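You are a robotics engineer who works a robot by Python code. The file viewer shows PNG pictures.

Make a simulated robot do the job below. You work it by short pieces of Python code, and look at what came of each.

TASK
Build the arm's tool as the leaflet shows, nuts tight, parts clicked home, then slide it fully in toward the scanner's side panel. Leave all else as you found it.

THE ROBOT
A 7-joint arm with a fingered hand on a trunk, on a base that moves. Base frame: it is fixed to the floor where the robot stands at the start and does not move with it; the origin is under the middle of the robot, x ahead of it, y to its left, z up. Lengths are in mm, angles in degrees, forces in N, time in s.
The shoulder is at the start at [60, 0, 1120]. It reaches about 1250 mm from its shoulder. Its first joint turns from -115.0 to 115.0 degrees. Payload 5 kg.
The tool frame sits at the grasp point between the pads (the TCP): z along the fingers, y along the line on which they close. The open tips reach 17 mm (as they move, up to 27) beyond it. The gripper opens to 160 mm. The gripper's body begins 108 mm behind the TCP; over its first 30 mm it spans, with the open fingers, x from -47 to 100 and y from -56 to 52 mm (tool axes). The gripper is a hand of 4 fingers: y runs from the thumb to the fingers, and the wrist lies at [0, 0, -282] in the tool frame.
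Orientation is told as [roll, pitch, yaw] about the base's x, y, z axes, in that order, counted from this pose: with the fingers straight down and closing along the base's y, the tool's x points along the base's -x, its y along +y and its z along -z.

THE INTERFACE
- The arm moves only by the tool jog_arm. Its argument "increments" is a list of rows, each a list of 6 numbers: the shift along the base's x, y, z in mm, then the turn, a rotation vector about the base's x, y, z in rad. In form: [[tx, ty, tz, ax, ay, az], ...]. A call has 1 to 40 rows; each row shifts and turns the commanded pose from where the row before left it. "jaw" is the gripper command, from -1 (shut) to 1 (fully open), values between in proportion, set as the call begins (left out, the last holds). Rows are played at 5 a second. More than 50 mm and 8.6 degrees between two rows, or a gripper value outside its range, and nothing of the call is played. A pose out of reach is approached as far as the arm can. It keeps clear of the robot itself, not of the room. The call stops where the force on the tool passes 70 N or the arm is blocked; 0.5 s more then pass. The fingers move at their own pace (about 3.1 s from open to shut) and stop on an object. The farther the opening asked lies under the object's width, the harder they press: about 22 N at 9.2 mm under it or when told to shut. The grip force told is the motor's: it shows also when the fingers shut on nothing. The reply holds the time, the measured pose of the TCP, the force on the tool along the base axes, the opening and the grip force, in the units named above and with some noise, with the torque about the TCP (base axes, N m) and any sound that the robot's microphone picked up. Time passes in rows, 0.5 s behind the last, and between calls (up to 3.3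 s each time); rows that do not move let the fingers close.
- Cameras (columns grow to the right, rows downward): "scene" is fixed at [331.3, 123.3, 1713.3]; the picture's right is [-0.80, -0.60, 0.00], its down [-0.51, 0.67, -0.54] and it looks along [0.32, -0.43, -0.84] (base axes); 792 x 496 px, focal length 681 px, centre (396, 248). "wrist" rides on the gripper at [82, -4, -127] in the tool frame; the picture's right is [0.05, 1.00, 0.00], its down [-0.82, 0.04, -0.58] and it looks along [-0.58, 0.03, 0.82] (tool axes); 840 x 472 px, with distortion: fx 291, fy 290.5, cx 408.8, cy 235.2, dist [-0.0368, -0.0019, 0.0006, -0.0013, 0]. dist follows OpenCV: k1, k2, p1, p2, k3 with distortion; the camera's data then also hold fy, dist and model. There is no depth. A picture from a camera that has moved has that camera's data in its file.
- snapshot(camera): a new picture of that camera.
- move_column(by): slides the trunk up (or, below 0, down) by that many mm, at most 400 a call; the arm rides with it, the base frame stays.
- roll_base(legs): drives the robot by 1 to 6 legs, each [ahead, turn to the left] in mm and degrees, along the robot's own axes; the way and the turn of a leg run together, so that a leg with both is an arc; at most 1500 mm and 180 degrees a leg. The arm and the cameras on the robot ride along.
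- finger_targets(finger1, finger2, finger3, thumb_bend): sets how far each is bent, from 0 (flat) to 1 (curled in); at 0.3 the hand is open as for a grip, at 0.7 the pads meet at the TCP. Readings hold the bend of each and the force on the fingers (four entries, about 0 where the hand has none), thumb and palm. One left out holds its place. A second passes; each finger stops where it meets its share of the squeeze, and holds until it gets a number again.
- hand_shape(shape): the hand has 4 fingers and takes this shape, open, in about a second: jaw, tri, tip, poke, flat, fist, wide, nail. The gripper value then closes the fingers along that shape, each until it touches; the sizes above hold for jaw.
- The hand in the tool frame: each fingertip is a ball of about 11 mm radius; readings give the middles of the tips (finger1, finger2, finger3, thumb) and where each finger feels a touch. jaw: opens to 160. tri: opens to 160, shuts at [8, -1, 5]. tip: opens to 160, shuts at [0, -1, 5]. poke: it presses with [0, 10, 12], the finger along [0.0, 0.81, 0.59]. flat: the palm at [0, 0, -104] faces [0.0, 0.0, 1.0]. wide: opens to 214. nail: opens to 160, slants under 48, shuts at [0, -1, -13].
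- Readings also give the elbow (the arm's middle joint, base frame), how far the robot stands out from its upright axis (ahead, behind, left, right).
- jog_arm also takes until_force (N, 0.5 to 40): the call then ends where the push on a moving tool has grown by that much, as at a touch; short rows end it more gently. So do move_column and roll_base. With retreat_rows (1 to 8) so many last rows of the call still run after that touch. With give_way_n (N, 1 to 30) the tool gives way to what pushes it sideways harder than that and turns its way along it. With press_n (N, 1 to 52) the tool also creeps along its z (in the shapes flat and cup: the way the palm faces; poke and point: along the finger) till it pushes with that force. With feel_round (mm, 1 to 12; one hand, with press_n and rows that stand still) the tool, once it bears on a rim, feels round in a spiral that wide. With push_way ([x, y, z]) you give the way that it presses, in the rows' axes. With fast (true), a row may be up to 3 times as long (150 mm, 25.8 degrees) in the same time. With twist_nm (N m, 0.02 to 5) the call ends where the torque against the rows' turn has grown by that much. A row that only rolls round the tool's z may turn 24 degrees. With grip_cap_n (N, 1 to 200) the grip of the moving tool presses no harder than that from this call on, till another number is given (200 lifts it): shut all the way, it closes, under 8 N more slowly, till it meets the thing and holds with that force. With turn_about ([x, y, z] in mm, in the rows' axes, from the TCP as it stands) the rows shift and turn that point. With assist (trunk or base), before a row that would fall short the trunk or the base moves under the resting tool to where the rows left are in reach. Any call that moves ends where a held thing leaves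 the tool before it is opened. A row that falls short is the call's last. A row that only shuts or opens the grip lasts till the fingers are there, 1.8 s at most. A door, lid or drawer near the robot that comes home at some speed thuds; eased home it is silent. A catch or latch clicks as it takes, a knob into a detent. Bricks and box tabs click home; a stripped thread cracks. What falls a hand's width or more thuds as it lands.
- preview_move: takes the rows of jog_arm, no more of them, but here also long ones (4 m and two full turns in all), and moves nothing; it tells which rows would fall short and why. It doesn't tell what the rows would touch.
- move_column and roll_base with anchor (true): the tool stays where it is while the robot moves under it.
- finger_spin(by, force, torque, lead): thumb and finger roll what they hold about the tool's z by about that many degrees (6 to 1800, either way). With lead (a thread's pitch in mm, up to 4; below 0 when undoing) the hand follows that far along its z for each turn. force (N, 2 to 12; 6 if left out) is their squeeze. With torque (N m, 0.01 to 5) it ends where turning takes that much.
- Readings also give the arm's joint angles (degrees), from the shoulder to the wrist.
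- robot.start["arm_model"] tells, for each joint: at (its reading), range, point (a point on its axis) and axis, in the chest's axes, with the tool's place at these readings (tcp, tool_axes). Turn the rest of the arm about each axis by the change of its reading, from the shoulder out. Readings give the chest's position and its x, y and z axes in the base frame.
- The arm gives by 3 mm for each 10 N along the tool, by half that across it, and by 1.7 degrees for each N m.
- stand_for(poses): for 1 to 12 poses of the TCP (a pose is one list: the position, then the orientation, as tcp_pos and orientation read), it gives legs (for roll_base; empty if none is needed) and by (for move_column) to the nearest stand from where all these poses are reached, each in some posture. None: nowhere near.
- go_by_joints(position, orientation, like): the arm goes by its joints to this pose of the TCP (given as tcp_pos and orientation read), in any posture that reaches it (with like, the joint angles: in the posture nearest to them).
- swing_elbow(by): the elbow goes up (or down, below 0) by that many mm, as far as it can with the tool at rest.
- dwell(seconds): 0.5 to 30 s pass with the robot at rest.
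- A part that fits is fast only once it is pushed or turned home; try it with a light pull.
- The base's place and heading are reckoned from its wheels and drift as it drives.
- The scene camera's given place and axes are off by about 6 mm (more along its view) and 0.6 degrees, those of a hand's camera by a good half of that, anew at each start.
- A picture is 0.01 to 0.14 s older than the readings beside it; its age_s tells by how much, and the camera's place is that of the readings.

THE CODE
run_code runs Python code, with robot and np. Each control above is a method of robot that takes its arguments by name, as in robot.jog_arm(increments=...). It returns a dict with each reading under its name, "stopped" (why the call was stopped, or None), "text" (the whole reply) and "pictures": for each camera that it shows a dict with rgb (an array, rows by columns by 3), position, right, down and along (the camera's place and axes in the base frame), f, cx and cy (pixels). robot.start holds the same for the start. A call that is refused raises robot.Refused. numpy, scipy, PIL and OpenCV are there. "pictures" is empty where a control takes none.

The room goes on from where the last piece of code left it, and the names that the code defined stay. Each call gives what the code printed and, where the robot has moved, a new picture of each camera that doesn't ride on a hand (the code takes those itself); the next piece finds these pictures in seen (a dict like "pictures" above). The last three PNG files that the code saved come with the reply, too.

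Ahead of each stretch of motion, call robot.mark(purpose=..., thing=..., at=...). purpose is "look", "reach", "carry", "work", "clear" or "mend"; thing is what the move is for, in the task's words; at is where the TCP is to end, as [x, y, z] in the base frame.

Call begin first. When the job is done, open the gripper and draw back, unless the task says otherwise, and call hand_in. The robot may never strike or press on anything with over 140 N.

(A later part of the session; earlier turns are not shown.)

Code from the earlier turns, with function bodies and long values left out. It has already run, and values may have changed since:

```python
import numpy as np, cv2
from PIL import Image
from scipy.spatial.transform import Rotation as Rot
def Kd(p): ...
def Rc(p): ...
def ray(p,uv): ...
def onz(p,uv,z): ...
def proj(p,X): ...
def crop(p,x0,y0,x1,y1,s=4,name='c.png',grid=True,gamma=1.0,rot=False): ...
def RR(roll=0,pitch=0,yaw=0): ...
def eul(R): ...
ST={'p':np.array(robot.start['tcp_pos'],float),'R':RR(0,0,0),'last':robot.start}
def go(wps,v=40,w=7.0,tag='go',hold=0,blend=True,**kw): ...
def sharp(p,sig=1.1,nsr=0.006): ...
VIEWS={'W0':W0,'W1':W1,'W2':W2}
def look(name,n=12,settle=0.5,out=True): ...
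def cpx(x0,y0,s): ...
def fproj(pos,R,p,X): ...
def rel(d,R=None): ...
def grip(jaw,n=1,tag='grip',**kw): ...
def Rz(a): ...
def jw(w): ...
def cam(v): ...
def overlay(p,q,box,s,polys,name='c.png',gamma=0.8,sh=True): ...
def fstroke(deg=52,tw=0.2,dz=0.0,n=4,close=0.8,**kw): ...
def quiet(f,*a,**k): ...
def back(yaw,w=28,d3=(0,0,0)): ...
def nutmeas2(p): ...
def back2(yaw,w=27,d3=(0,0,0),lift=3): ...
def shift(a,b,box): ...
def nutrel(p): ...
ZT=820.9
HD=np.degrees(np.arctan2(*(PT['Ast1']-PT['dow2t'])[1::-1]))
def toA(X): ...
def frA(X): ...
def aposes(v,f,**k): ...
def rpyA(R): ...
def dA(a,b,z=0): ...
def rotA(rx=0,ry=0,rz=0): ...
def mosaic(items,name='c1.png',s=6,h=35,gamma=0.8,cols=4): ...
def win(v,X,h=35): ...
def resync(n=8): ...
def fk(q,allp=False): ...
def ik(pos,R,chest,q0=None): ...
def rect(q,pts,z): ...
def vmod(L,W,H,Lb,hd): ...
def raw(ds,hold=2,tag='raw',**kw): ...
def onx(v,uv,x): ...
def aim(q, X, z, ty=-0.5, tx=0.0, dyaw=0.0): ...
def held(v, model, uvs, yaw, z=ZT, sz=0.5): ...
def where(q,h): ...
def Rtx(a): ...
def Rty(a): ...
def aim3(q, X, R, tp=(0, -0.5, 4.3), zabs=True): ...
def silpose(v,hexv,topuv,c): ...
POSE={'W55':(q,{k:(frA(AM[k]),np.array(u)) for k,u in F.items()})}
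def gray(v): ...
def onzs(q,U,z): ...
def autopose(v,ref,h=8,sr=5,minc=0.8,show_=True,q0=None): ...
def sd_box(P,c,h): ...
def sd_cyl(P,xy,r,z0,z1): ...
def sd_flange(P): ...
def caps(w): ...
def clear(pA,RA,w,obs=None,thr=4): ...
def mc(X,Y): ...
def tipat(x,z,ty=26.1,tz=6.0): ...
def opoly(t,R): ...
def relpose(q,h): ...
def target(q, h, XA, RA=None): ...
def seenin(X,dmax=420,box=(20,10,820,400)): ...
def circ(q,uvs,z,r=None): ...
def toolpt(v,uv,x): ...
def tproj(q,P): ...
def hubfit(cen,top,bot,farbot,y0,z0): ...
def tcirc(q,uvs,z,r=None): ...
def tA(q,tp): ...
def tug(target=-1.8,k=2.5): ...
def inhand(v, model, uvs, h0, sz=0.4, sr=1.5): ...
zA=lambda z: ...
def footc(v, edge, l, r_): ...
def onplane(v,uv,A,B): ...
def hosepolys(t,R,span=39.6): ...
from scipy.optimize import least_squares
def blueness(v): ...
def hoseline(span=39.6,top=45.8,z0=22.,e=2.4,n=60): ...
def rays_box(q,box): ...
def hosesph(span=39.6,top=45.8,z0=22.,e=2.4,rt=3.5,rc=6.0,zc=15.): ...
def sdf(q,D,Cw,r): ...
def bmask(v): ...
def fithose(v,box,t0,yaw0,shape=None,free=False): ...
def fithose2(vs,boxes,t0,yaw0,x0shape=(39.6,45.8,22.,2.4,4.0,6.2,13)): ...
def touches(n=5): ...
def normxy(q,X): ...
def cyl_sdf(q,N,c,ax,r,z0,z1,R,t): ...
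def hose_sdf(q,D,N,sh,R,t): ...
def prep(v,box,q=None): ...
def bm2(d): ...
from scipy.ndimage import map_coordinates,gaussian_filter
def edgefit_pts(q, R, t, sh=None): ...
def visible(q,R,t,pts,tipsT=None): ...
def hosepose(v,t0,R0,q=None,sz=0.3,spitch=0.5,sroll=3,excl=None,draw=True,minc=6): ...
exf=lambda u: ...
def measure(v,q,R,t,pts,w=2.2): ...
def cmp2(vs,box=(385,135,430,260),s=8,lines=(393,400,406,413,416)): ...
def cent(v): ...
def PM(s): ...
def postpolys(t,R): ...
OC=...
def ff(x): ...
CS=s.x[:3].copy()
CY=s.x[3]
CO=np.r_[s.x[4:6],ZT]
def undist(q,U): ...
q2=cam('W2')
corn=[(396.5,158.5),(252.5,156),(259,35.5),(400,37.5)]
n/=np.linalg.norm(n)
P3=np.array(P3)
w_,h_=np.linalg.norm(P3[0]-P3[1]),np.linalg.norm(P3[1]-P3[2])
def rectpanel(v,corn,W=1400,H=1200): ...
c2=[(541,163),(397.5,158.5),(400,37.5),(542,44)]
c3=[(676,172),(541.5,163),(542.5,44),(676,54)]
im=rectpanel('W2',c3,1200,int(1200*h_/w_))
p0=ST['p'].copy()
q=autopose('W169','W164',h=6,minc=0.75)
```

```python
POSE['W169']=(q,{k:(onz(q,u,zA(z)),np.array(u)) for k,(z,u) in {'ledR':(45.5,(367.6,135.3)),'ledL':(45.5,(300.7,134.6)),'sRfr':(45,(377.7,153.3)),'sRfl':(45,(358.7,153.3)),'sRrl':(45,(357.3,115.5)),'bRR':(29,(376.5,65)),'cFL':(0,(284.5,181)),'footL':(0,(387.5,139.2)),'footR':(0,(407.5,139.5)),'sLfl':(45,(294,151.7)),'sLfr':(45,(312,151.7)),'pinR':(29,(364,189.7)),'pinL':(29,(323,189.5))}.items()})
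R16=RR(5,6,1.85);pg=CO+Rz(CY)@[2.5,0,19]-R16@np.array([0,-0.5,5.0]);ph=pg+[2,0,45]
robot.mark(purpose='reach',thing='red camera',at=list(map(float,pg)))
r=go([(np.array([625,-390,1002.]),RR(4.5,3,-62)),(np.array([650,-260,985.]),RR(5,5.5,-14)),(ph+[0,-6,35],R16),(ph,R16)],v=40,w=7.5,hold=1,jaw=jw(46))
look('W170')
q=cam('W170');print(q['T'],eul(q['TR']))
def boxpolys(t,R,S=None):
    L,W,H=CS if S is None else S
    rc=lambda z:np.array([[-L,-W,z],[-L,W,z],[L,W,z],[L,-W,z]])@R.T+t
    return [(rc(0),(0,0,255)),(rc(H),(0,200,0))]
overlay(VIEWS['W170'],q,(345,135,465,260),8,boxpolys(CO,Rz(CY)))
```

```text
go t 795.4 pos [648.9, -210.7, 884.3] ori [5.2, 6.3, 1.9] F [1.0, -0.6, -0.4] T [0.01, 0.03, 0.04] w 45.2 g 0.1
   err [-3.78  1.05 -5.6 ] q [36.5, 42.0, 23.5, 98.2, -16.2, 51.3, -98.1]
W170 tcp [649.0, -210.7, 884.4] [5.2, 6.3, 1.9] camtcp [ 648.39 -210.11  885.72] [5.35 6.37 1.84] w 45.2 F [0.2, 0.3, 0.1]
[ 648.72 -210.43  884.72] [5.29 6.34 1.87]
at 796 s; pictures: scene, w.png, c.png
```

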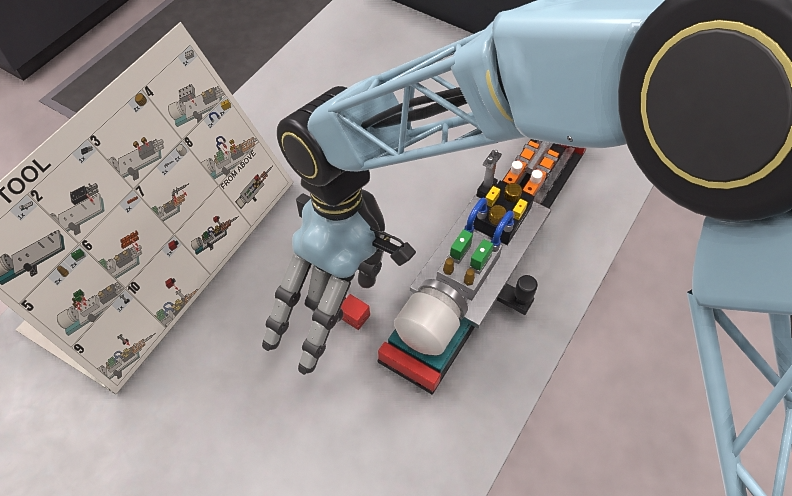

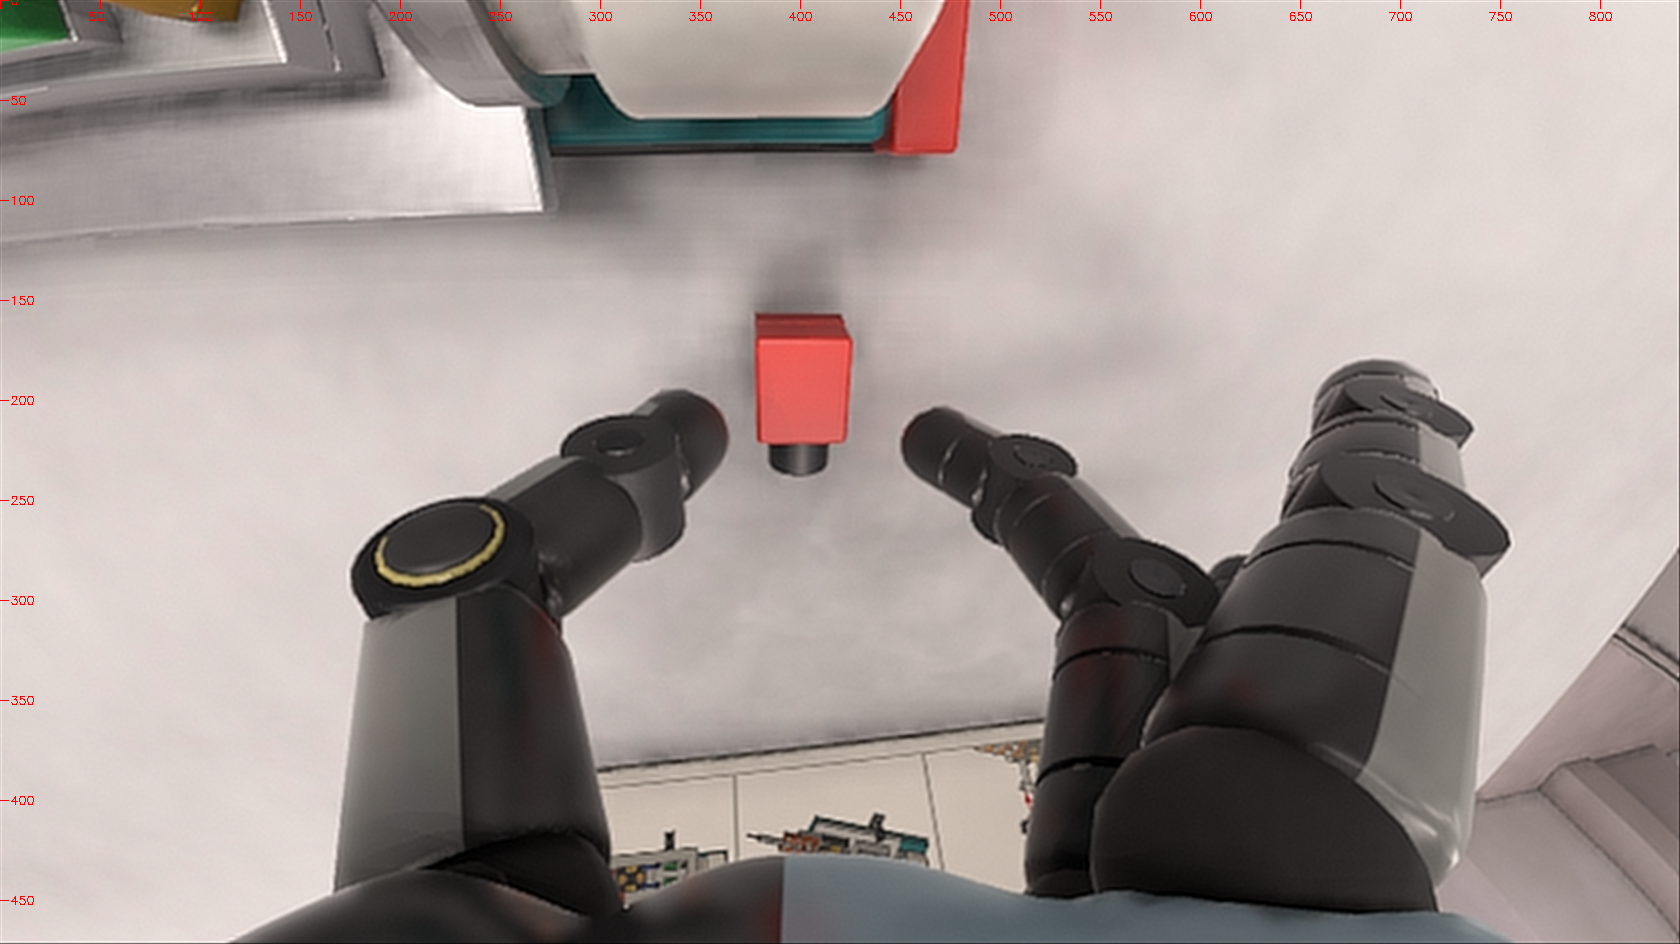

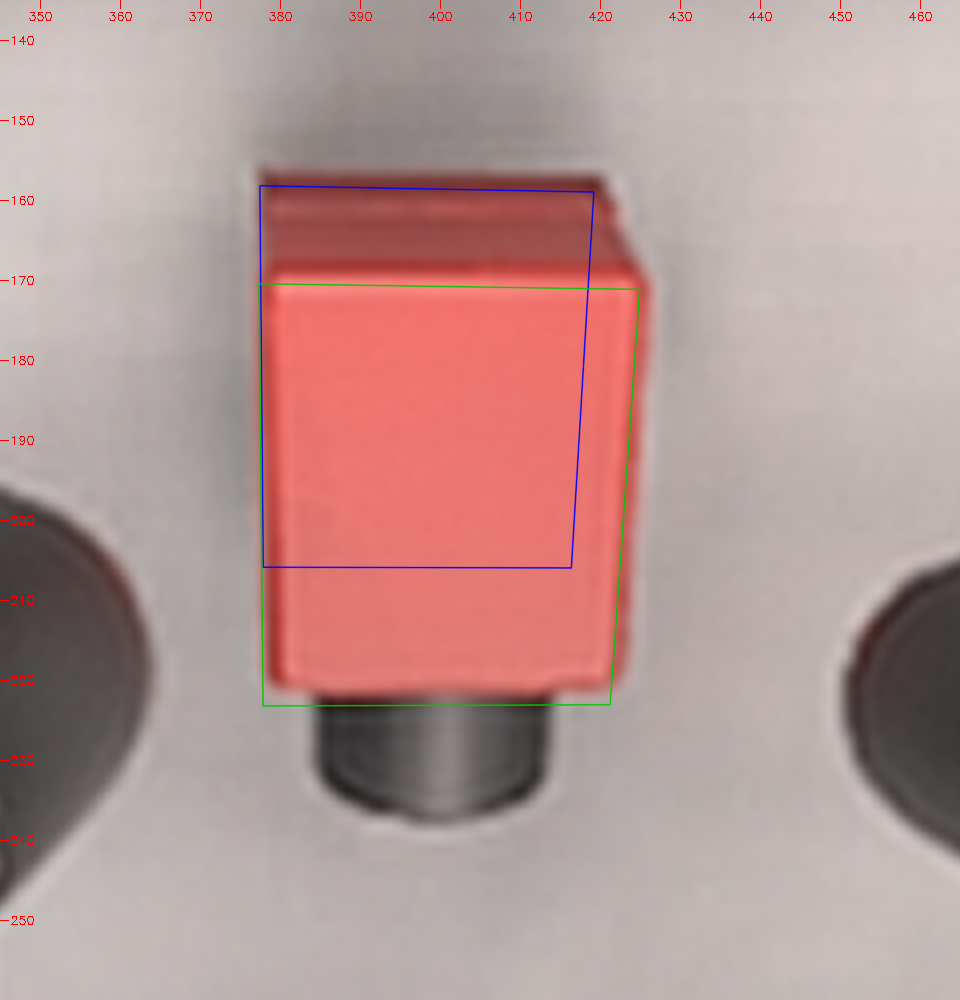

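```python
g=cpx(345,135,8)
OC['W170']={(-1,-1,0):g(259,170),(-1,1,0):g(603,176),(-1,-1,1):g(261,270),(-1,1,1):g(650,275),(1,-1,1):g(270,692),(1,1,1):g(624,691)}
QS={v:cam(v) for v in OC}
s=least_squares(ff,np.r_[CS,CY,CO[:2],np.zeros(3*len(OC))],loss='soft_l1');print(np.round(s.x,2));print(np.round(s.fun*0.45,1))
CS=s.x[:3].copy()
o=OC['W170'];h=held('W170',np.array(list(o.keys()))*CS,list(o.values()),CY)
tw=q['position']+Rc(q)@h[0];Rw=Rc(q)@h[1];yw=np.degrees(np.arctan2(Rw[1,0],Rw[0,0]));print(tw,yw)
R16=RR(4.7,5.7,yw);p=aim3(q,np.r_[tw[:2],ZT]+Rw@[2.5,0,19],RR(5,6,yw),(0,0,5.0));print(p-ST['p'])
```

```text
[  17.66   14.47   28.2     2.06  647.34 -211.71    0.9     0.32    0.07   -0.53   -1.36   -0.22    0.5    -0.03    0.01    0.04    0.12    0.15   -0.98
    0.33    0.21]
[ 0.5  0.3 -0.3  0.5 -0.  -0.2 -0.3 -1.  -0.2 -0.4  0.1  0.7  0.3 -0.4 -0.3  0.1 -0.5  0.5 -0.2 -0.1  0.3  0.1  0.1 -0.3  0.3 -0.5 -0.1  0.3 -0.3 -0.2 -0.
  0.4  0.1 -0.3 -0.6  0.4  0.4 -0.2  0.6  0.3 -0.1  0.2  0.3 -0.2 -0.1 -0.2 -0.2  0.1 -0.5 -0.   0.5  0.2  0.  -0.3 -0.8 -0.1  0.3 -0.   0.   0.   0.1  0.1
 -0.5  0.2  0.1]
 held [ 646.35 -211.36  821.12    2.31] tool [-4.63 -6.7  63.13] res [ 0.5  0.3 -0.2  0.1  0.2 -0.1 -0.2 -0.4 -0.   0.2 -0.3 -0.1]
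[ 646.35 -211.36  821.12] 2.314586667101964
[  0.66  -1.24 -39.87]
at 796 s; pictures: none, as the robot has not moved
```

```python
r=go([(p+[0,0,-0.7],R16)],v=30,jaw=jw(38),hold=1)
look('W171',out=False)
q=cam('W171');print(q['T'],eul(q['TR']),ST['last']['fingertips'])
overlay(VIEWS['W171'],q,(345,160,475,295),7,boxpolys(tw,Rw))
```

```text
go t 797.1 pos [650.8, -211.5, 843.0] ori [5.0, 6.1, 1.8] F [0.1, -1.2, -0.7] T [0.01, 0.02, 0.03] w 37.0 g 0.2
   err [-2.54  1.48 -6.33] q [35.5, 45.1, 22.1, 98.5, -17.7, 47.6, -97.2]
W171 tcp [650.7, -211.4, 843.1] [5.0, 6.0, 1.8] camtcp [ 651.2  -212.53  842.2 ] [4.98 6.13 1.76] w 37.0 F [0.4, 2.0, 0.3]
[ 650.92 -211.91  843.09] [4.99 6.08 1.78] [[30.0, 124.7, -14.4], [-0.7, 29.5, 6.0], [-30.1, 124.9, -14.5], [-0.2, -30.8, 4.3]]
at 798 s; pictures: scene, c.png
```

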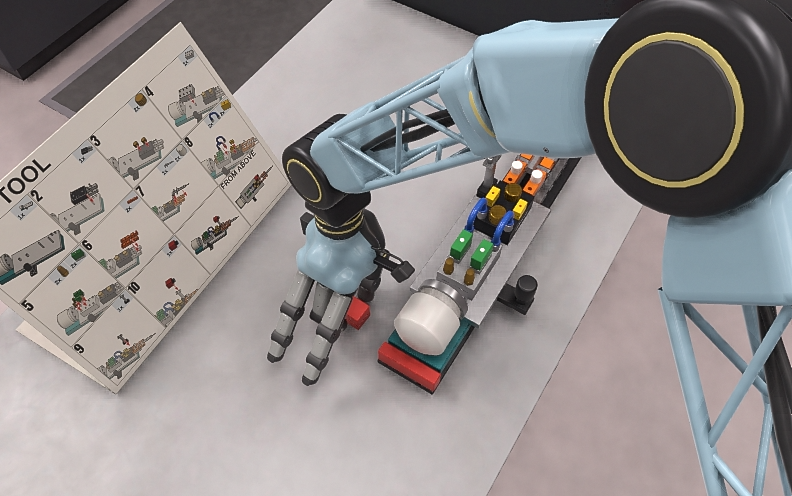

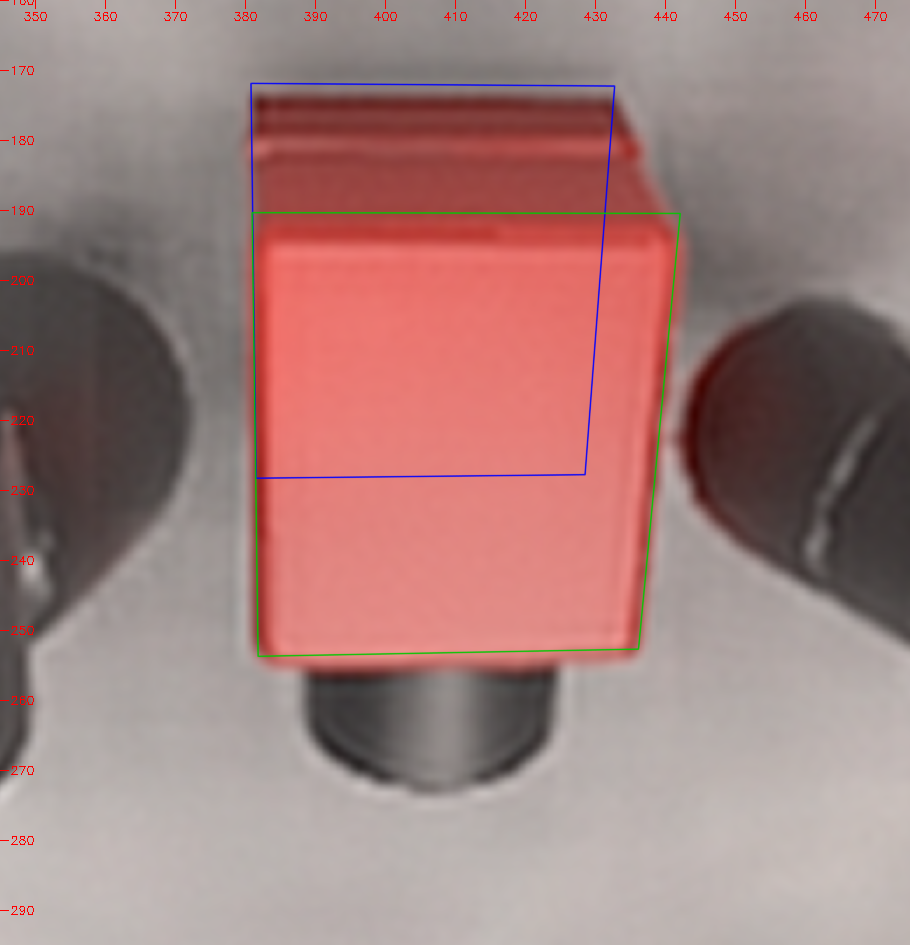

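```python
r=grip(-1,n=1,grip_cap_n=12)
touches(1)
look('W172',settle=0,out=False)
q=cam('W172');print(q['T'],eul(q['TR']))
crop(sharp(VIEWS['W172']),365,160,455,285,9,'c.png',gamma=0.8)
```

```text
grip t 799.1 pos [650.7, -211.4, 843.0] ori [5.0, 6.0, 1.8] F [0.2, -0.4, -0.1] T [-0.03, -0.02, 0.0] w 25.9 g 12.1
   >> mean force: [0.1, 0.09, 0.19] | touch: [-, [0.2, 15.1, 5.1], -, [0.0, -16.4, 4.0]]
   tips [[30.2, 109.7, -3.0], [0.3, 21.5, 5.6], [-29.9, 110.0, -3.1], [0.2, -25.7, 4.0]] ff [0.0, 10.5, 0.0, 0.0, 10.6, 0.1]
[None, [-0.3, 13.9, 4.7], None, [0.3, -16.1, 4.0]]
finger [-0.3 13.9  4.7] [0. 0. 0.] thumb [  0.3 -16.1   4. ] [0. 0. 0.] tips [[  0.3  21.5   5.6]
 [  0.2 -25.7   4. ]] 25.9 [0.0, 10.6, 0.1, 0.0, 10.6, 0.0]
W172 tcp [650.8, -211.4, 843.0] [5.0, 6.0, 1.8] camtcp [ 651.3  -212.53  842.1 ] [4.97 6.13 1.76] w 25.9 F [-0.3, -0.7, 0.2]
[ 651.02 -211.91  842.99] [4.98 6.08 1.78]
at 800 s; pictures: scene, c.png
```

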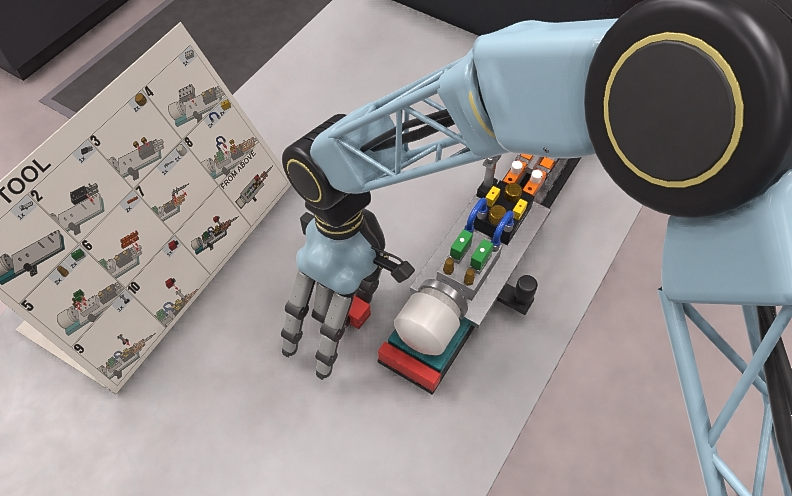

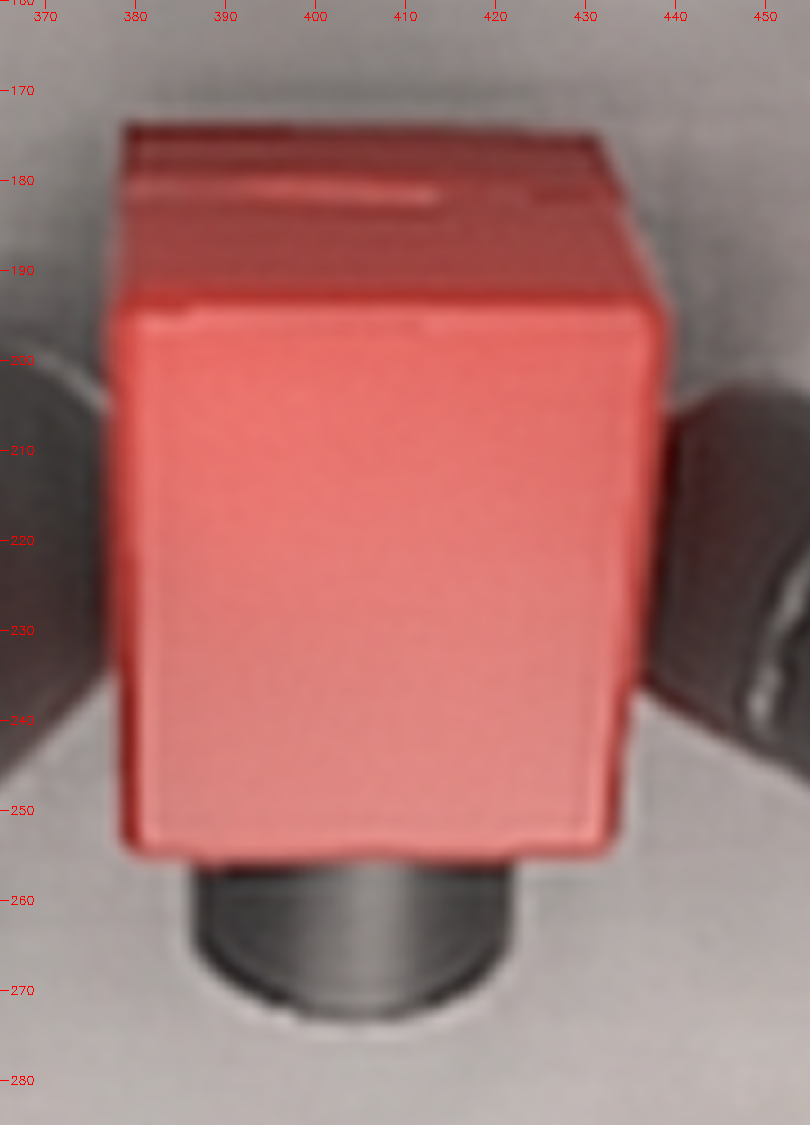

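```python
g=cpx(345,160,7);o1={(-1,-1,0):g(250,95),(-1,1,0):g(617,98),(-1,-1,1):g(249,236),(-1,1,1):g(686,236),(1,-1,1):g(254,673),(1,1,1):g(639,667)}
g=cpx(365,160,9);o2={(-1,-1,0):g(121,121),(-1,1,0):g(601,133),(-1,-1,1):g(106,303),(-1,1,1):g(674,308),(1,-1,1):g(121,861),(1,1,1):g(617,860)}
M=np.array(list(o1.keys()))*CS
h1=held('W171',M,list(o1.values()),CY,sz=0.4)
def boxedges(v,h0,sz=0.3,sr=1.0,skip=None):
    q=cam(v);t0=q['position']+Rc(q)@h0[0];R0_=Rc(q)@h0[1];L,W,H=CS
    E=[((-L,-W+2,0),(-L,W-2,0),(-1,0,0)),((-L+2,-W,H-1),(L-2,-W,H-1),(0,-1,0)),((-L+2,W,H-.4),(L-2,W,H-.4),(0,1,0)),((L,-W+2,H-.4),(L,W-2,H-.4),(1,0,0)),((-L,W,2),(-L,W,H-3),(0,1,0)),((-L,-W,2),(-L,-W,H-3),(0,-1,0))]
    a=VIEWS[v]['rgb'].astype(float);red=a[...,0]-a[...,1]*0.5-a[...,2]*0.5
    t,R=t0,R0_
    for it in range(3):
        X=[];U=[];Nn=[]
        for A,B,n in E:
            for s_ in np.linspace(0,1,14):
                P=np.array(A)+(np.array(B)-A)*s_;u=proj(q,np.array([P,P+0.3*(np.array(B)-A)/np.linalg.norm(np.array(B)-A),P+0.5*np.array(n)])@R.T+t)
                tt=(u[1]-u[0])/np.linalg.norm(u[1]-u[0]);nn=np.array([-tt[1],tt[0]]);nn*=np.sign(nn@(u[2]-u[0]))
                if skip and skip(u[0]): continue
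                ss=np.arange(-5,5.01,0.1);pr=map_coordinates(red,(u[0]+ss[:,None]*nn)[:,::-1].T,order=1)
                hi,lo=pr[:15].mean(),pr[-10:].mean()
                if hi-lo<30: continue
                e=-5+10*np.clip((pr-lo)/(hi-lo),0,1).mean();X.append(P);U.append(u[0]+e*nn);Nn.append(nn)
        X,U,Nn=map(np.array,(X,U,Nn))
        def f_(x):
            Rr=R0_@Rot.from_rotvec(np.radians(x[3:6])).as_matrix()
            return np.r_[(((proj(q,X@Rr.T+t0+x[:3])-U)*Nn).sum(1)+x[6])/0.4,x[2]/sz,x[3:5]/sr,x[6]/0.5]
        s=least_squares(f_,np.zeros(7),loss='soft_l1');t=t0+s.x[:3];R=R0_@Rot.from_rotvec(np.radians(s.x[3:6])).as_matrix()
    print(v,'d',np.round(s.x,2),'n',len(X),'rms',np.round(np.std(s.fun[:len(X)])*0.4,2),'in tool',np.round((t-q['T'])@q['TR'],2),'rpy',np.round(np.degrees(Rot.from_matrix(R).as_euler('xyz')),2))
    return (t-q['position'])@Rc(q),Rc(q).T@R
h1e=boxedges('W171',h1,sr=0.3)
h2=inhand('W172',M,list(o2.values()),h1)
h2e=boxedges('W172',h2,sr=0.5)
for hh in (h1,h2): print((q['position']+Rc(q)@hh[0]-q['T'])@q['TR'],np.degrees(Rot.from_matrix(Rc(q)@hh[1]).as_euler('xyz')))
```

```text
held [ 647.58 -211.29  821.56    2.1 ] tool [ 1.02 -1.17 21.74] res [ 0.3  0.6 -0.3  0.7  0.6 -0.7 -0.8 -0.4  0.5 -0.1 -0.3 -0.1]
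W171 d [ 0.21 -0.06 -0.12 -0.   -0.   -0.02  0.3 ] n 84 rms 0.35 in tool [ 0.8  -1.24 21.83] rpy [-0.   -0.    2.08]
 inhand d [-0.46 -1.06  0.4   1.18  1.17  0.09] res [ 0.6  0.1 -0.5 -0.4  0.8 -0.1 -0.8 -0.   0.2  0.3 -0.4  0.1]
W172 d [ 0.75  0.05 -0.29  0.06 -0.74 -0.08  0.33] n 84 rms 0.4 in tool [ 0.78 -2.17 21.51] rpy [1.28 0.38 2.11]
[ 1.02 -1.17 21.74] [-0.  -0.   2.1]
[ 1.56 -2.18 21.3 ] [1.22 1.12 2.21]
at 800 s; pictures: none, as the robot has not moved
```

```python
hC=h2e;q=cam('W172')
p,Rcmd=target(q,hC,[34.3,44.2,107]);print(p,eul(Rcmd))
off_here=q['T']-ST['p'];off_there=np.array([-1.2,-0.3,-5.0]);p=p+off_here-off_there;print(off_here,p)
robot.mark(purpose='carry',thing='red camera',at=list(map(float,p-[0,0,35])))
p0=ST['p'].copy();e=eul(Rcmd)
wps=[(p0+[0,0,35],None),(p0+[3,-15,120],RR(4.5,5.7,-5)),(np.array([640,-340,1020.]),RR(4,5.5,-50)),(np.array([606,-465,1026.]),Rcmd),(p,Rcmd)]
r=go(wps,v=40,w=7.5,hold=1)
look('W173')
q=autopose('W173','W169',h=6,minc=0.75);where(cam('W173'),hC);where(q,hC)
hh=boxedges('W173',hC,sr=1.0)
tw=q['position']+Rc(q)@hC[0];Rw=Rc(q)@hC[1]
overlay(VIEWS['W173'],q,(345,105,475,280),7,postpolys(frA([34.55,44.35,0]),Rz(HD))+boxpolys(tw,Rw))
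```

```text
[ 604.94 -487.12 1007.72] [  3.41   5.32 -85.31]
[-2.31  1.07 -6.35] [ 603.83 -485.75 1006.38]
go t 803.5 pos [602.4, -485.6, 1002.1] ori [3.8, 5.4, -85.2] F [0.3, 1.1, -0.6] T [-0.02, -0.01, 0.01] w 25.9 g 12.2
   >> touch: [-, [0.2, 13.5, 5.5], -, [0.2, -16.6, 3.9]]
   err [-1.43  0.15 -4.28] q [45.8, 38.1, 4.9, 83.7, 4.1, 59.6, -48.7]
W173 tcp [601.7, -487.5, 1000.7] [3.9, 5.3, -85.3] camtcp [ 602.05 -486.65 1001.2 ] [  3.91   5.41 -85.33] w 25.7 F [-0.2, 0.3, -0.2]
 matched ['ledR', 'ledL', 'sRfr', 'sRfl', 'sRrl', 'bRR', 'cFL', 'footL', 'footR', 'sLfl', 'sLfr', 'pinR', 'pinL']
 campose W173 [ 0.58 -0.41  0.79  0.05 -0.01  0.08] T [ 602.57 -487.39 1001.63] res [0.6 0.2 0.4 0.3 0.7 2.3 0.2 0.5 0.4 0.9 0.4 0.2 0.5]
 part in A [ 35.43  43.4  106.5 ] [ 0.2  -0.32  0.52]
 part in A [ 35.75  44.08 107.24] [ 0.22 -0.27  0.6 ]
W173 d [ 0.08  0.99 -0.04 -0.38  2.72  0.06 -0.01] n 67 rms 0.44 in tool [ 1.75 -2.02 21.66] rpy [ -0.18   2.4  -84.82]
at 804 s; pictures: scene, w.png, c.png
```

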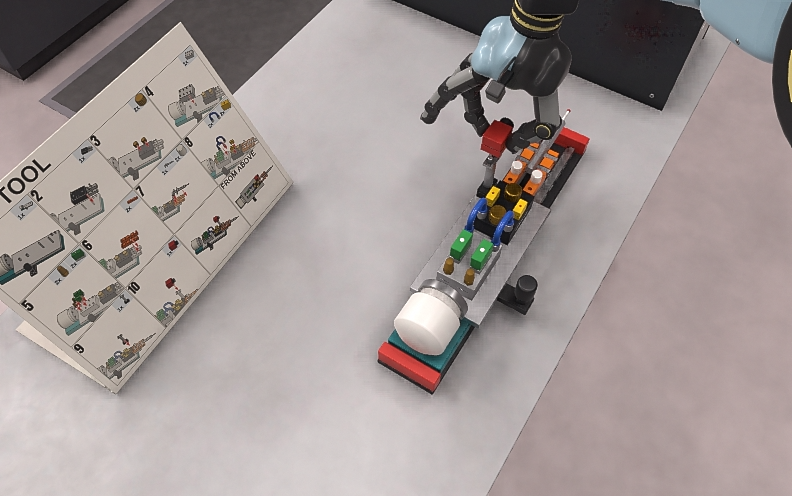

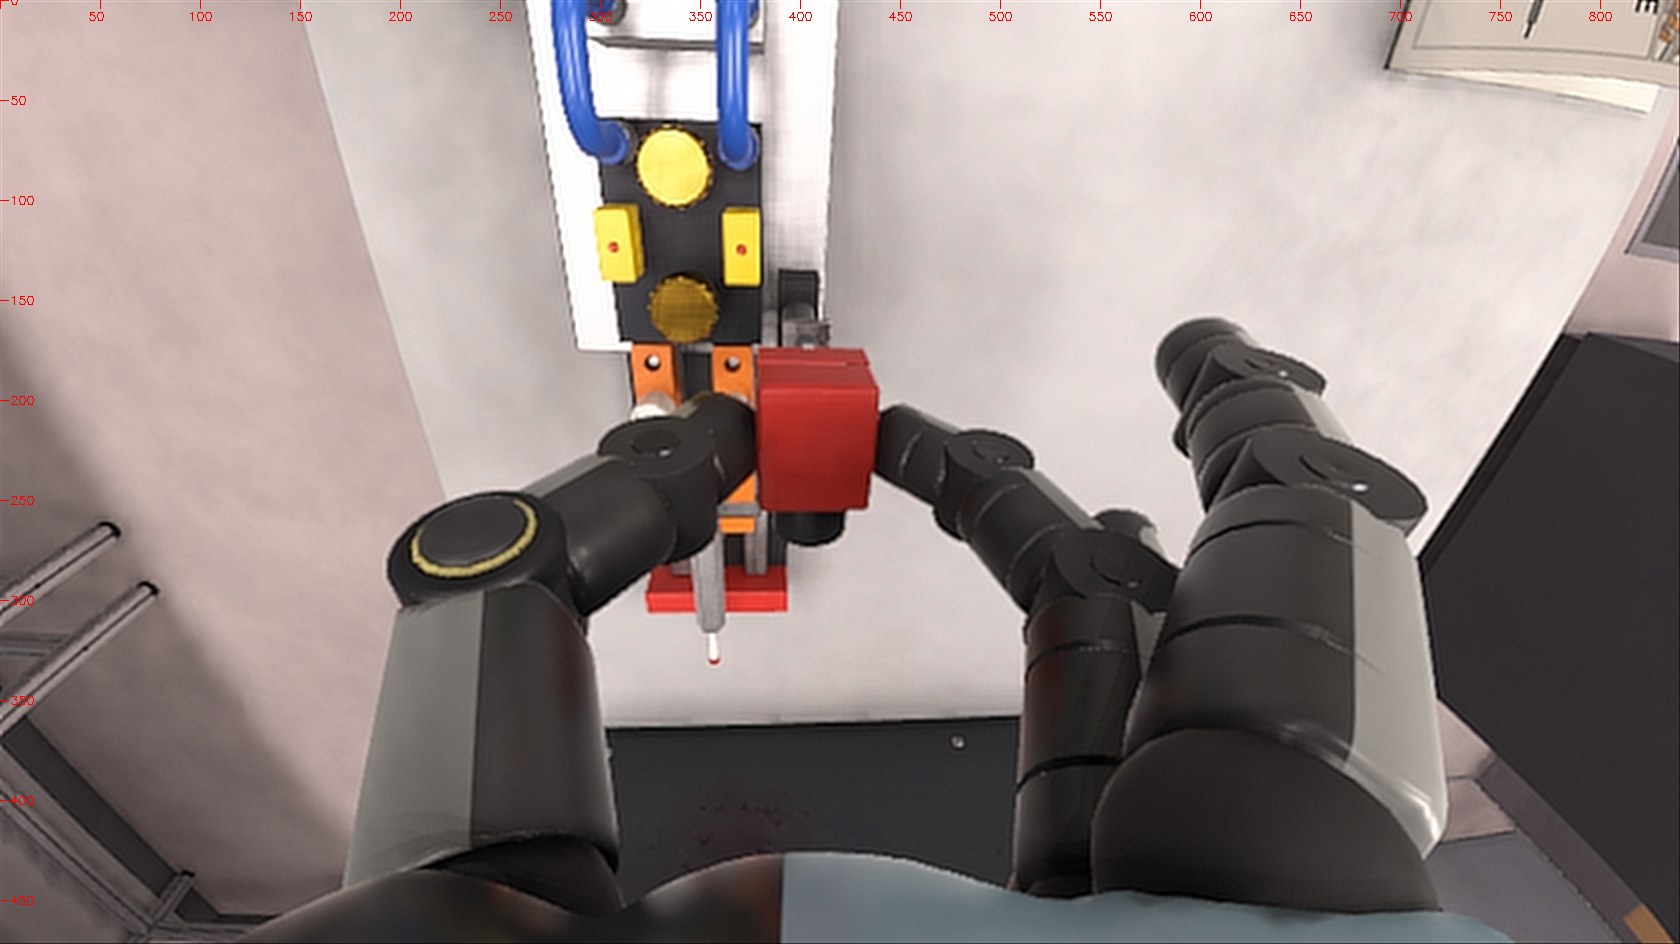

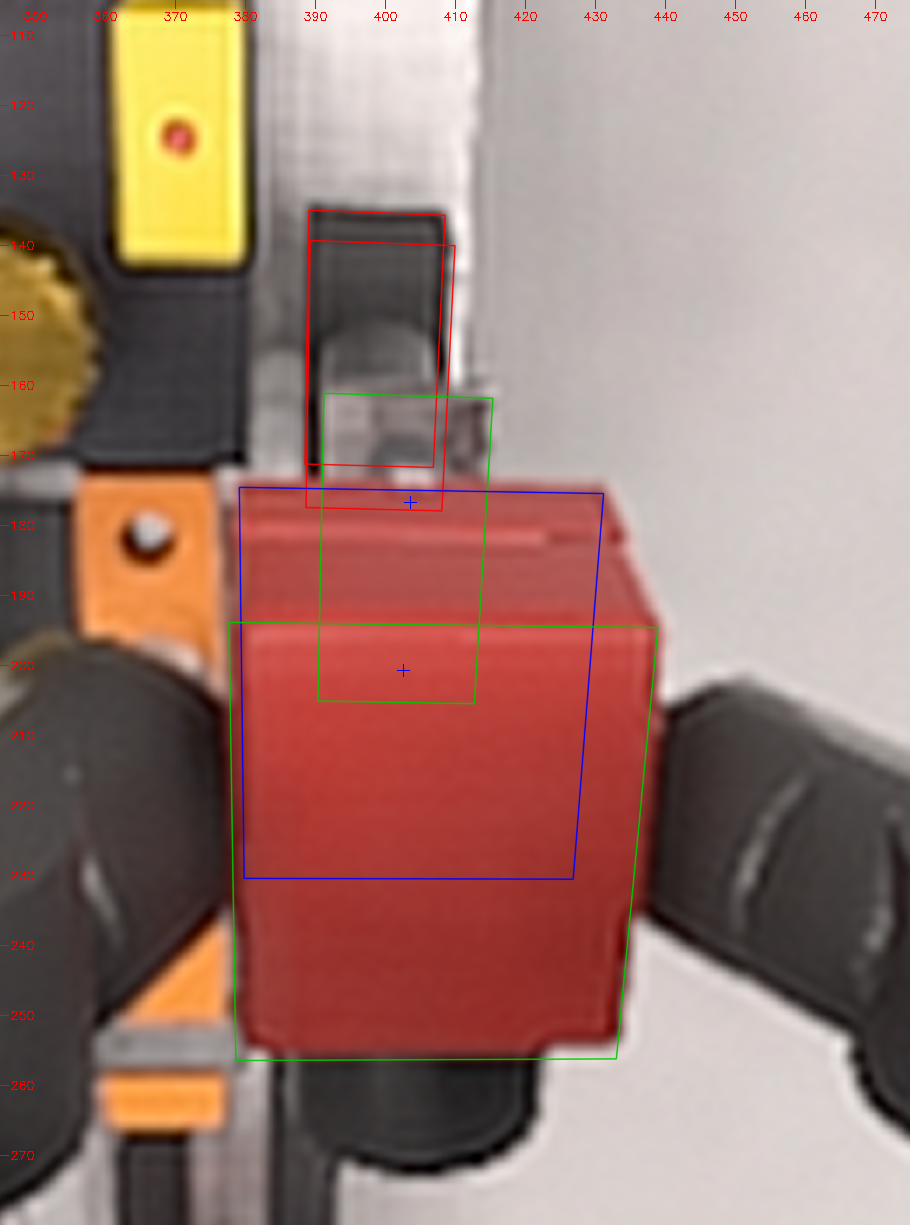

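```python
p,Rcmd=target(q,hC,[34.5,44.35,90.0]);print(p-ST['p'],eul(Rcmd),eul(ST['R']))
Rcmd=Rz(-0.5)@ST['R']
r=go([rel(dA(-1.1,0.25,-17.2),Rcmd)],v=12,hold=2)
look('W174',out=False)
q=autopose('W174','W169',h=6,minc=0.75);where(cam('W174'),hC);where(q,hC)
tw=q['position']+Rc(q)@hC[0];Rw=Rc(q)@hC[1]
overlay(VIEWS['W174'],q,(345,105,475,280),6,postpolys(frA([34.55,44.35,0]),Rz(HD))+boxpolys(tw,Rw))
```

```text
[  0.23   1.16 -17.26] [  3.19   5.59 -85.94] [  3.41   5.32 -85.31]
go t 804.9 pos [600.9, -487.0, 984.2] ori [3.9, 5.4, -85.8] F [0.3, 0.0, -0.5] T [0.0, 0.0, 0.0] w 25.6 g 12.3
   >> mean force: [0.43, 0.17, -1.01] | touch: [-, [-0.3, 13.9, 6.1], -, [0.1, -16.4, 4.4]]
   err [-3.09 -2.37 -4.98] q [45.7, 38.9, 4.7, 84.8, 4.2, 57.7, -48.4]
W174 tcp [600.9, -487.0, 984.2] [3.9, 5.4, -85.8] camtcp [ 601.94 -486.04  982.81] [  3.92   5.4  -85.86] w 25.6 F [-0.3, 0.1, -1.0]
 matched ['ledR', 'ledL', 'sRfr', 'sRfl', 'sRrl', 'bRR', 'cFL', 'footL', 'footR', 'sLfl', 'sLfr', 'pinR', 'pinL']
 campose W174 [-0.02  0.51  0.45  0.05  0.    0.09] T [ 601.46 -485.91  984.5 ] res [0.2 0.1 0.6 0.4 0.2 2.3 0.3 0.6 0.8 0.6 0.1 0.2 0.4]
 part in A [34.83 42.98 89.72] [ 0.21 -0.28  0.  ]
 part in A [34.16 43.12 90.11] [ 0.21 -0.23  0.09]
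at 805 s; pictures: scene, c.png
```

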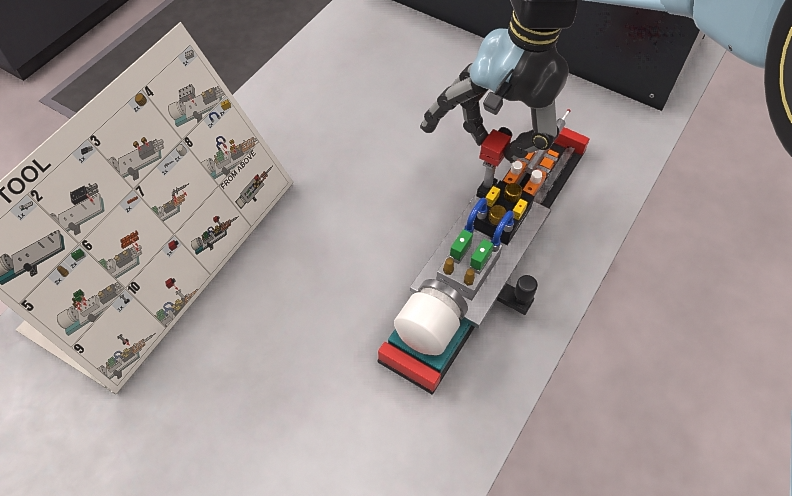

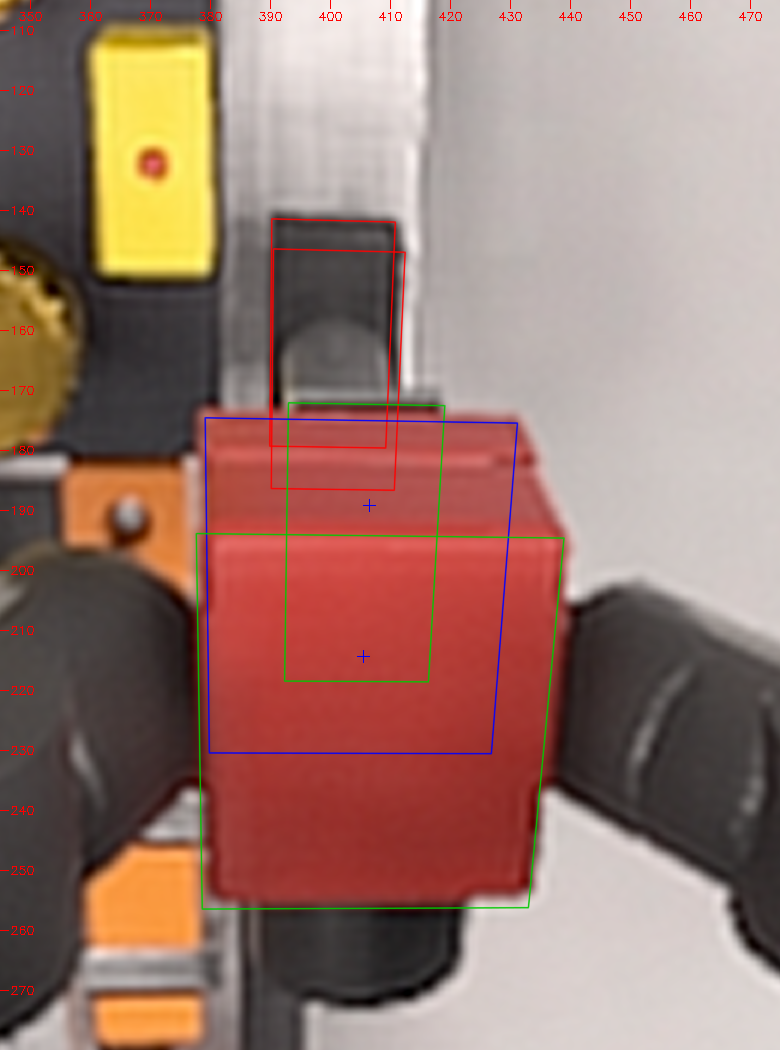

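```python
r=raw([dA(0.2,1.0,-0.8)],hold=2)
look('W175',out=False)
q=autopose('W175','W169',h=6,minc=0.75);where(q,hC)
```

```text
raw t 806.1 pos [601.5, -484.5, 983.6] ori [3.9, 5.4, -85.8] F [-0.4, -0.5, -0.3] T [-0.02, 0.04, 0.01] w 25.6 g 12.2
   >> mean force: [-0.23, -0.13, -0.2] | touch: [-, [0.1, 14.4, 5.9], -, [-0.3, -15.9, 4.0]]
W175 tcp [601.6, -484.5, 983.7] [3.9, 5.4, -85.8] camtcp [ 602.79 -485.94  982.15] [  3.93   5.45 -85.91] w 25.6 F [0.5, -0.8, -0.5]
 matched ['ledR', 'ledL', 'sRfr', 'sRfl', 'sRrl', 'bRR', 'cFL', 'footL', 'footR', 'sLfl', 'sLfr', 'pinL']
 campose W175 [ 0.96  0.08  0.8   0.01 -0.02  0.11] T [ 603.28 -485.01  984.38] res [0.3 0.3 0.5 0.2 0.5 2.3 0.4 0.6 0.5 0.8 0.2 0.3]
 part in A [33.41 45.02 89.99] [ 0.23 -0.24  0.08]
at 807 s; pictures: scene
```

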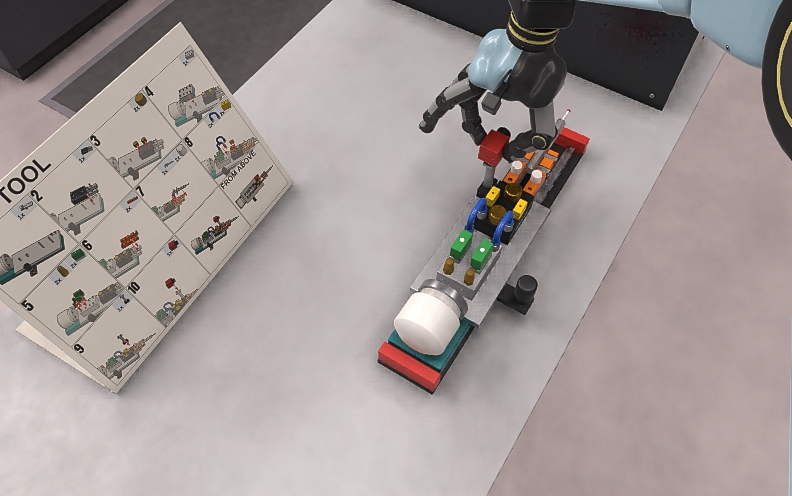

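```python
r=raw([dA(0.55,-0.1,-1.2),dA(0,0,-1.2)],hold=2)
look('W176',out=False)
q=autopose('W176','W169',h=6,minc=0.75);where(q,hC)
```

```text
raw t 807.5 pos [602.4, -484.4, 982.3] ori [3.9, 5.4, -85.8] F [-0.9, -0.5, 3.3] T [0.01, 0.0, 0.01] w 25.7 g 12.3
   >> mean force: [-0.71, -1.11, 2.7] | touch: [-, [0.0, 14.3, 5.7], -, [0.5, -16.6, 3.6]]
W176 tcp [602.4, -484.4, 982.3] [3.9, 5.4, -85.8] camtcp [ 602.44 -484.91  981.84] [  3.91   5.45 -85.83] w 25.7 F [-0.5, -0.7, 2.5]
 matched ['ledR', 'ledL', 'sRfr', 'sRfl', 'sRrl', 'bRR', 'cFL', 'footL', 'footR', 'sLfl', 'sLfr', 'pinR', 'pinL']
 campose W176 [ 0.67 -1.15  0.8   0.01 -0.01  0.08] T [ 603.21 -485.73  983.15] res [0.4 0.4 0.7 0.2 0.5 2.1 0.3 0.7 0.4 0.4 0.1 0.4 0.4]
 part in A [34.13 44.88 88.76] [ 0.21 -0.24  0.1 ]
at 808 s; pictures: scene
```

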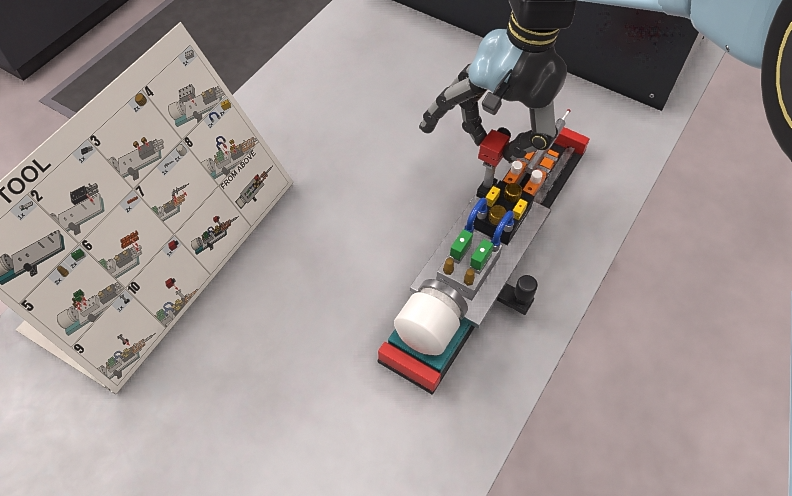

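```python
r=raw([dA(0.15,-0.1,1.3),dA(0.3,-0.25,0)],hold=2)
look('W177',out=False)
q=autopose('W177','W169',h=6,minc=0.75);where(q,hC)
tw=q['position']+Rc(q)@hC[0];Rw=Rc(q)@hC[1]
overlay(VIEWS['W177'],q,(365,130,450,215),11,postpolys(frA([34.55,44.35,0]),Rz(HD))+boxpolys(tw,Rw))
```

```text
raw t 808.9 pos [602.4, -484.5, 982.4] ori [3.9, 5.4, -85.8] F [-0.2, 0.5, 0.2] T [0.02, 0.0, 0.02] w 25.7 g 11.9
   >> mean force: [-0.83, -0.14, 0.47] | touch: [-, [0.0, 13.9, 6.1], -, [0.2, -16.7, 3.5]]
W177 tcp [602.4, -484.5, 982.4] [3.9, 5.4, -85.8] camtcp [ 602.43 -485.09  981.93] [  3.9    5.46 -85.83] w 25.7 F [-0.8, 0.1, 1.1]
 matched ['ledR', 'ledL', 'sRfr', 'sRfl', 'sRrl', 'bRR', 'cFL', 'footL', 'footR', 'sLfl', 'sLfr', 'pinR', 'pinL']
 campose W177 [ 0.58 -1.18  0.68  0.01 -0.01  0.09] T [ 603.13 -485.89  983.12] res [0.4 0.1 0.5 0.2 0.5 2.2 0.2 0.7 0.5 0.6 0.1 0.1 0.4]
 part in A [34.28 44.79 88.73] [ 0.21 -0.24  0.11]
at 809 s; pictures: scene, c.png
```

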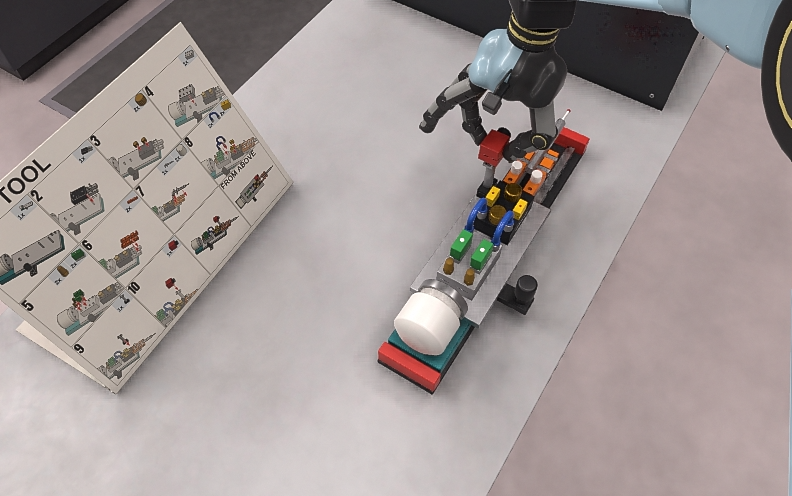

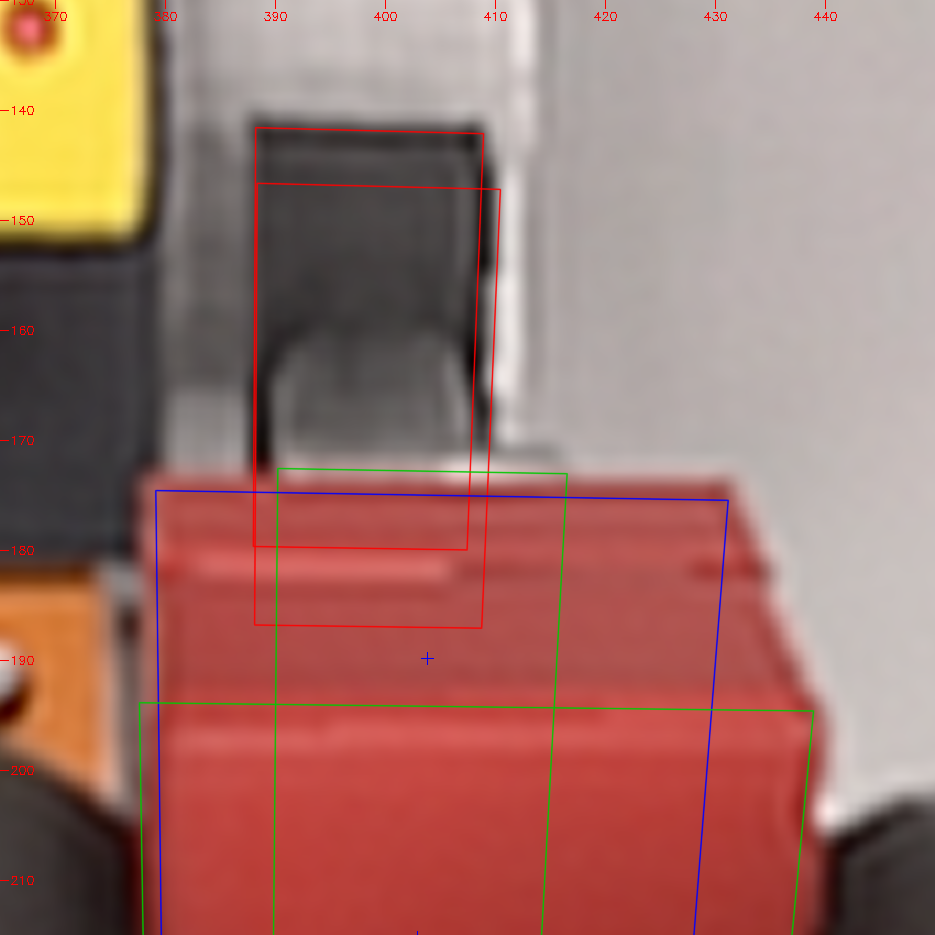

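```python
import matplotlib
```

```text
Traceback (most recent call last):
  File "code351", line 1, in <module>
    import matplotlib
ModuleNotFoundError: No module named 'matplotlib'
at 809 s; pictures: none, as the robot has not moved
```

```python
ims=[]
for v in ['W172','W173','W174','W177']:
    a=crop(sharp(VIEWS[v]),400,165,442,205,10,None,gamma=0.8);b=crop(sharp(VIEWS[v]),400,245,442,280,10,None,gamma=0.6)
    im=np.concatenate([a,b],0)
    for y in (174,181,194): im[int((y-165)*10),::5]=(0,255,255)
    for y in (255,273): im[400+int((y-245)*10),::5]=(0,255,255)
    ims.append(im)
Image.fromarray(np.concatenate(ims,1)).save('c.png')
for v in ['W172','W173','W174','W177']: print(v,VIEWS[v]['read']['fingertips'])
```

```text
W172 [[31.1, 99.7, 3.2], [0.3, 21.5, 5.6], [-30.2, 100.1, 2.7], [0.2, -25.7, 4.0]]
W173 [[30.0, 94.3, 4.5], [0.3, 21.5, 5.6], [-29.6, 93.5, 4.7], [0.2, -25.7, 4.0]]
W174 [[30.0, 94.3, 4.5], [0.3, 21.5, 5.6], [-29.6, 93.5, 4.7], [0.2, -25.7, 4.0]]
W177 [[30.0, 94.3, 4.5], [0.3, 21.5, 5.6], [-29.6, 93.5, 4.7], [0.2, -25.7, 4.0]]
at 809 s; pictures: c.png
```

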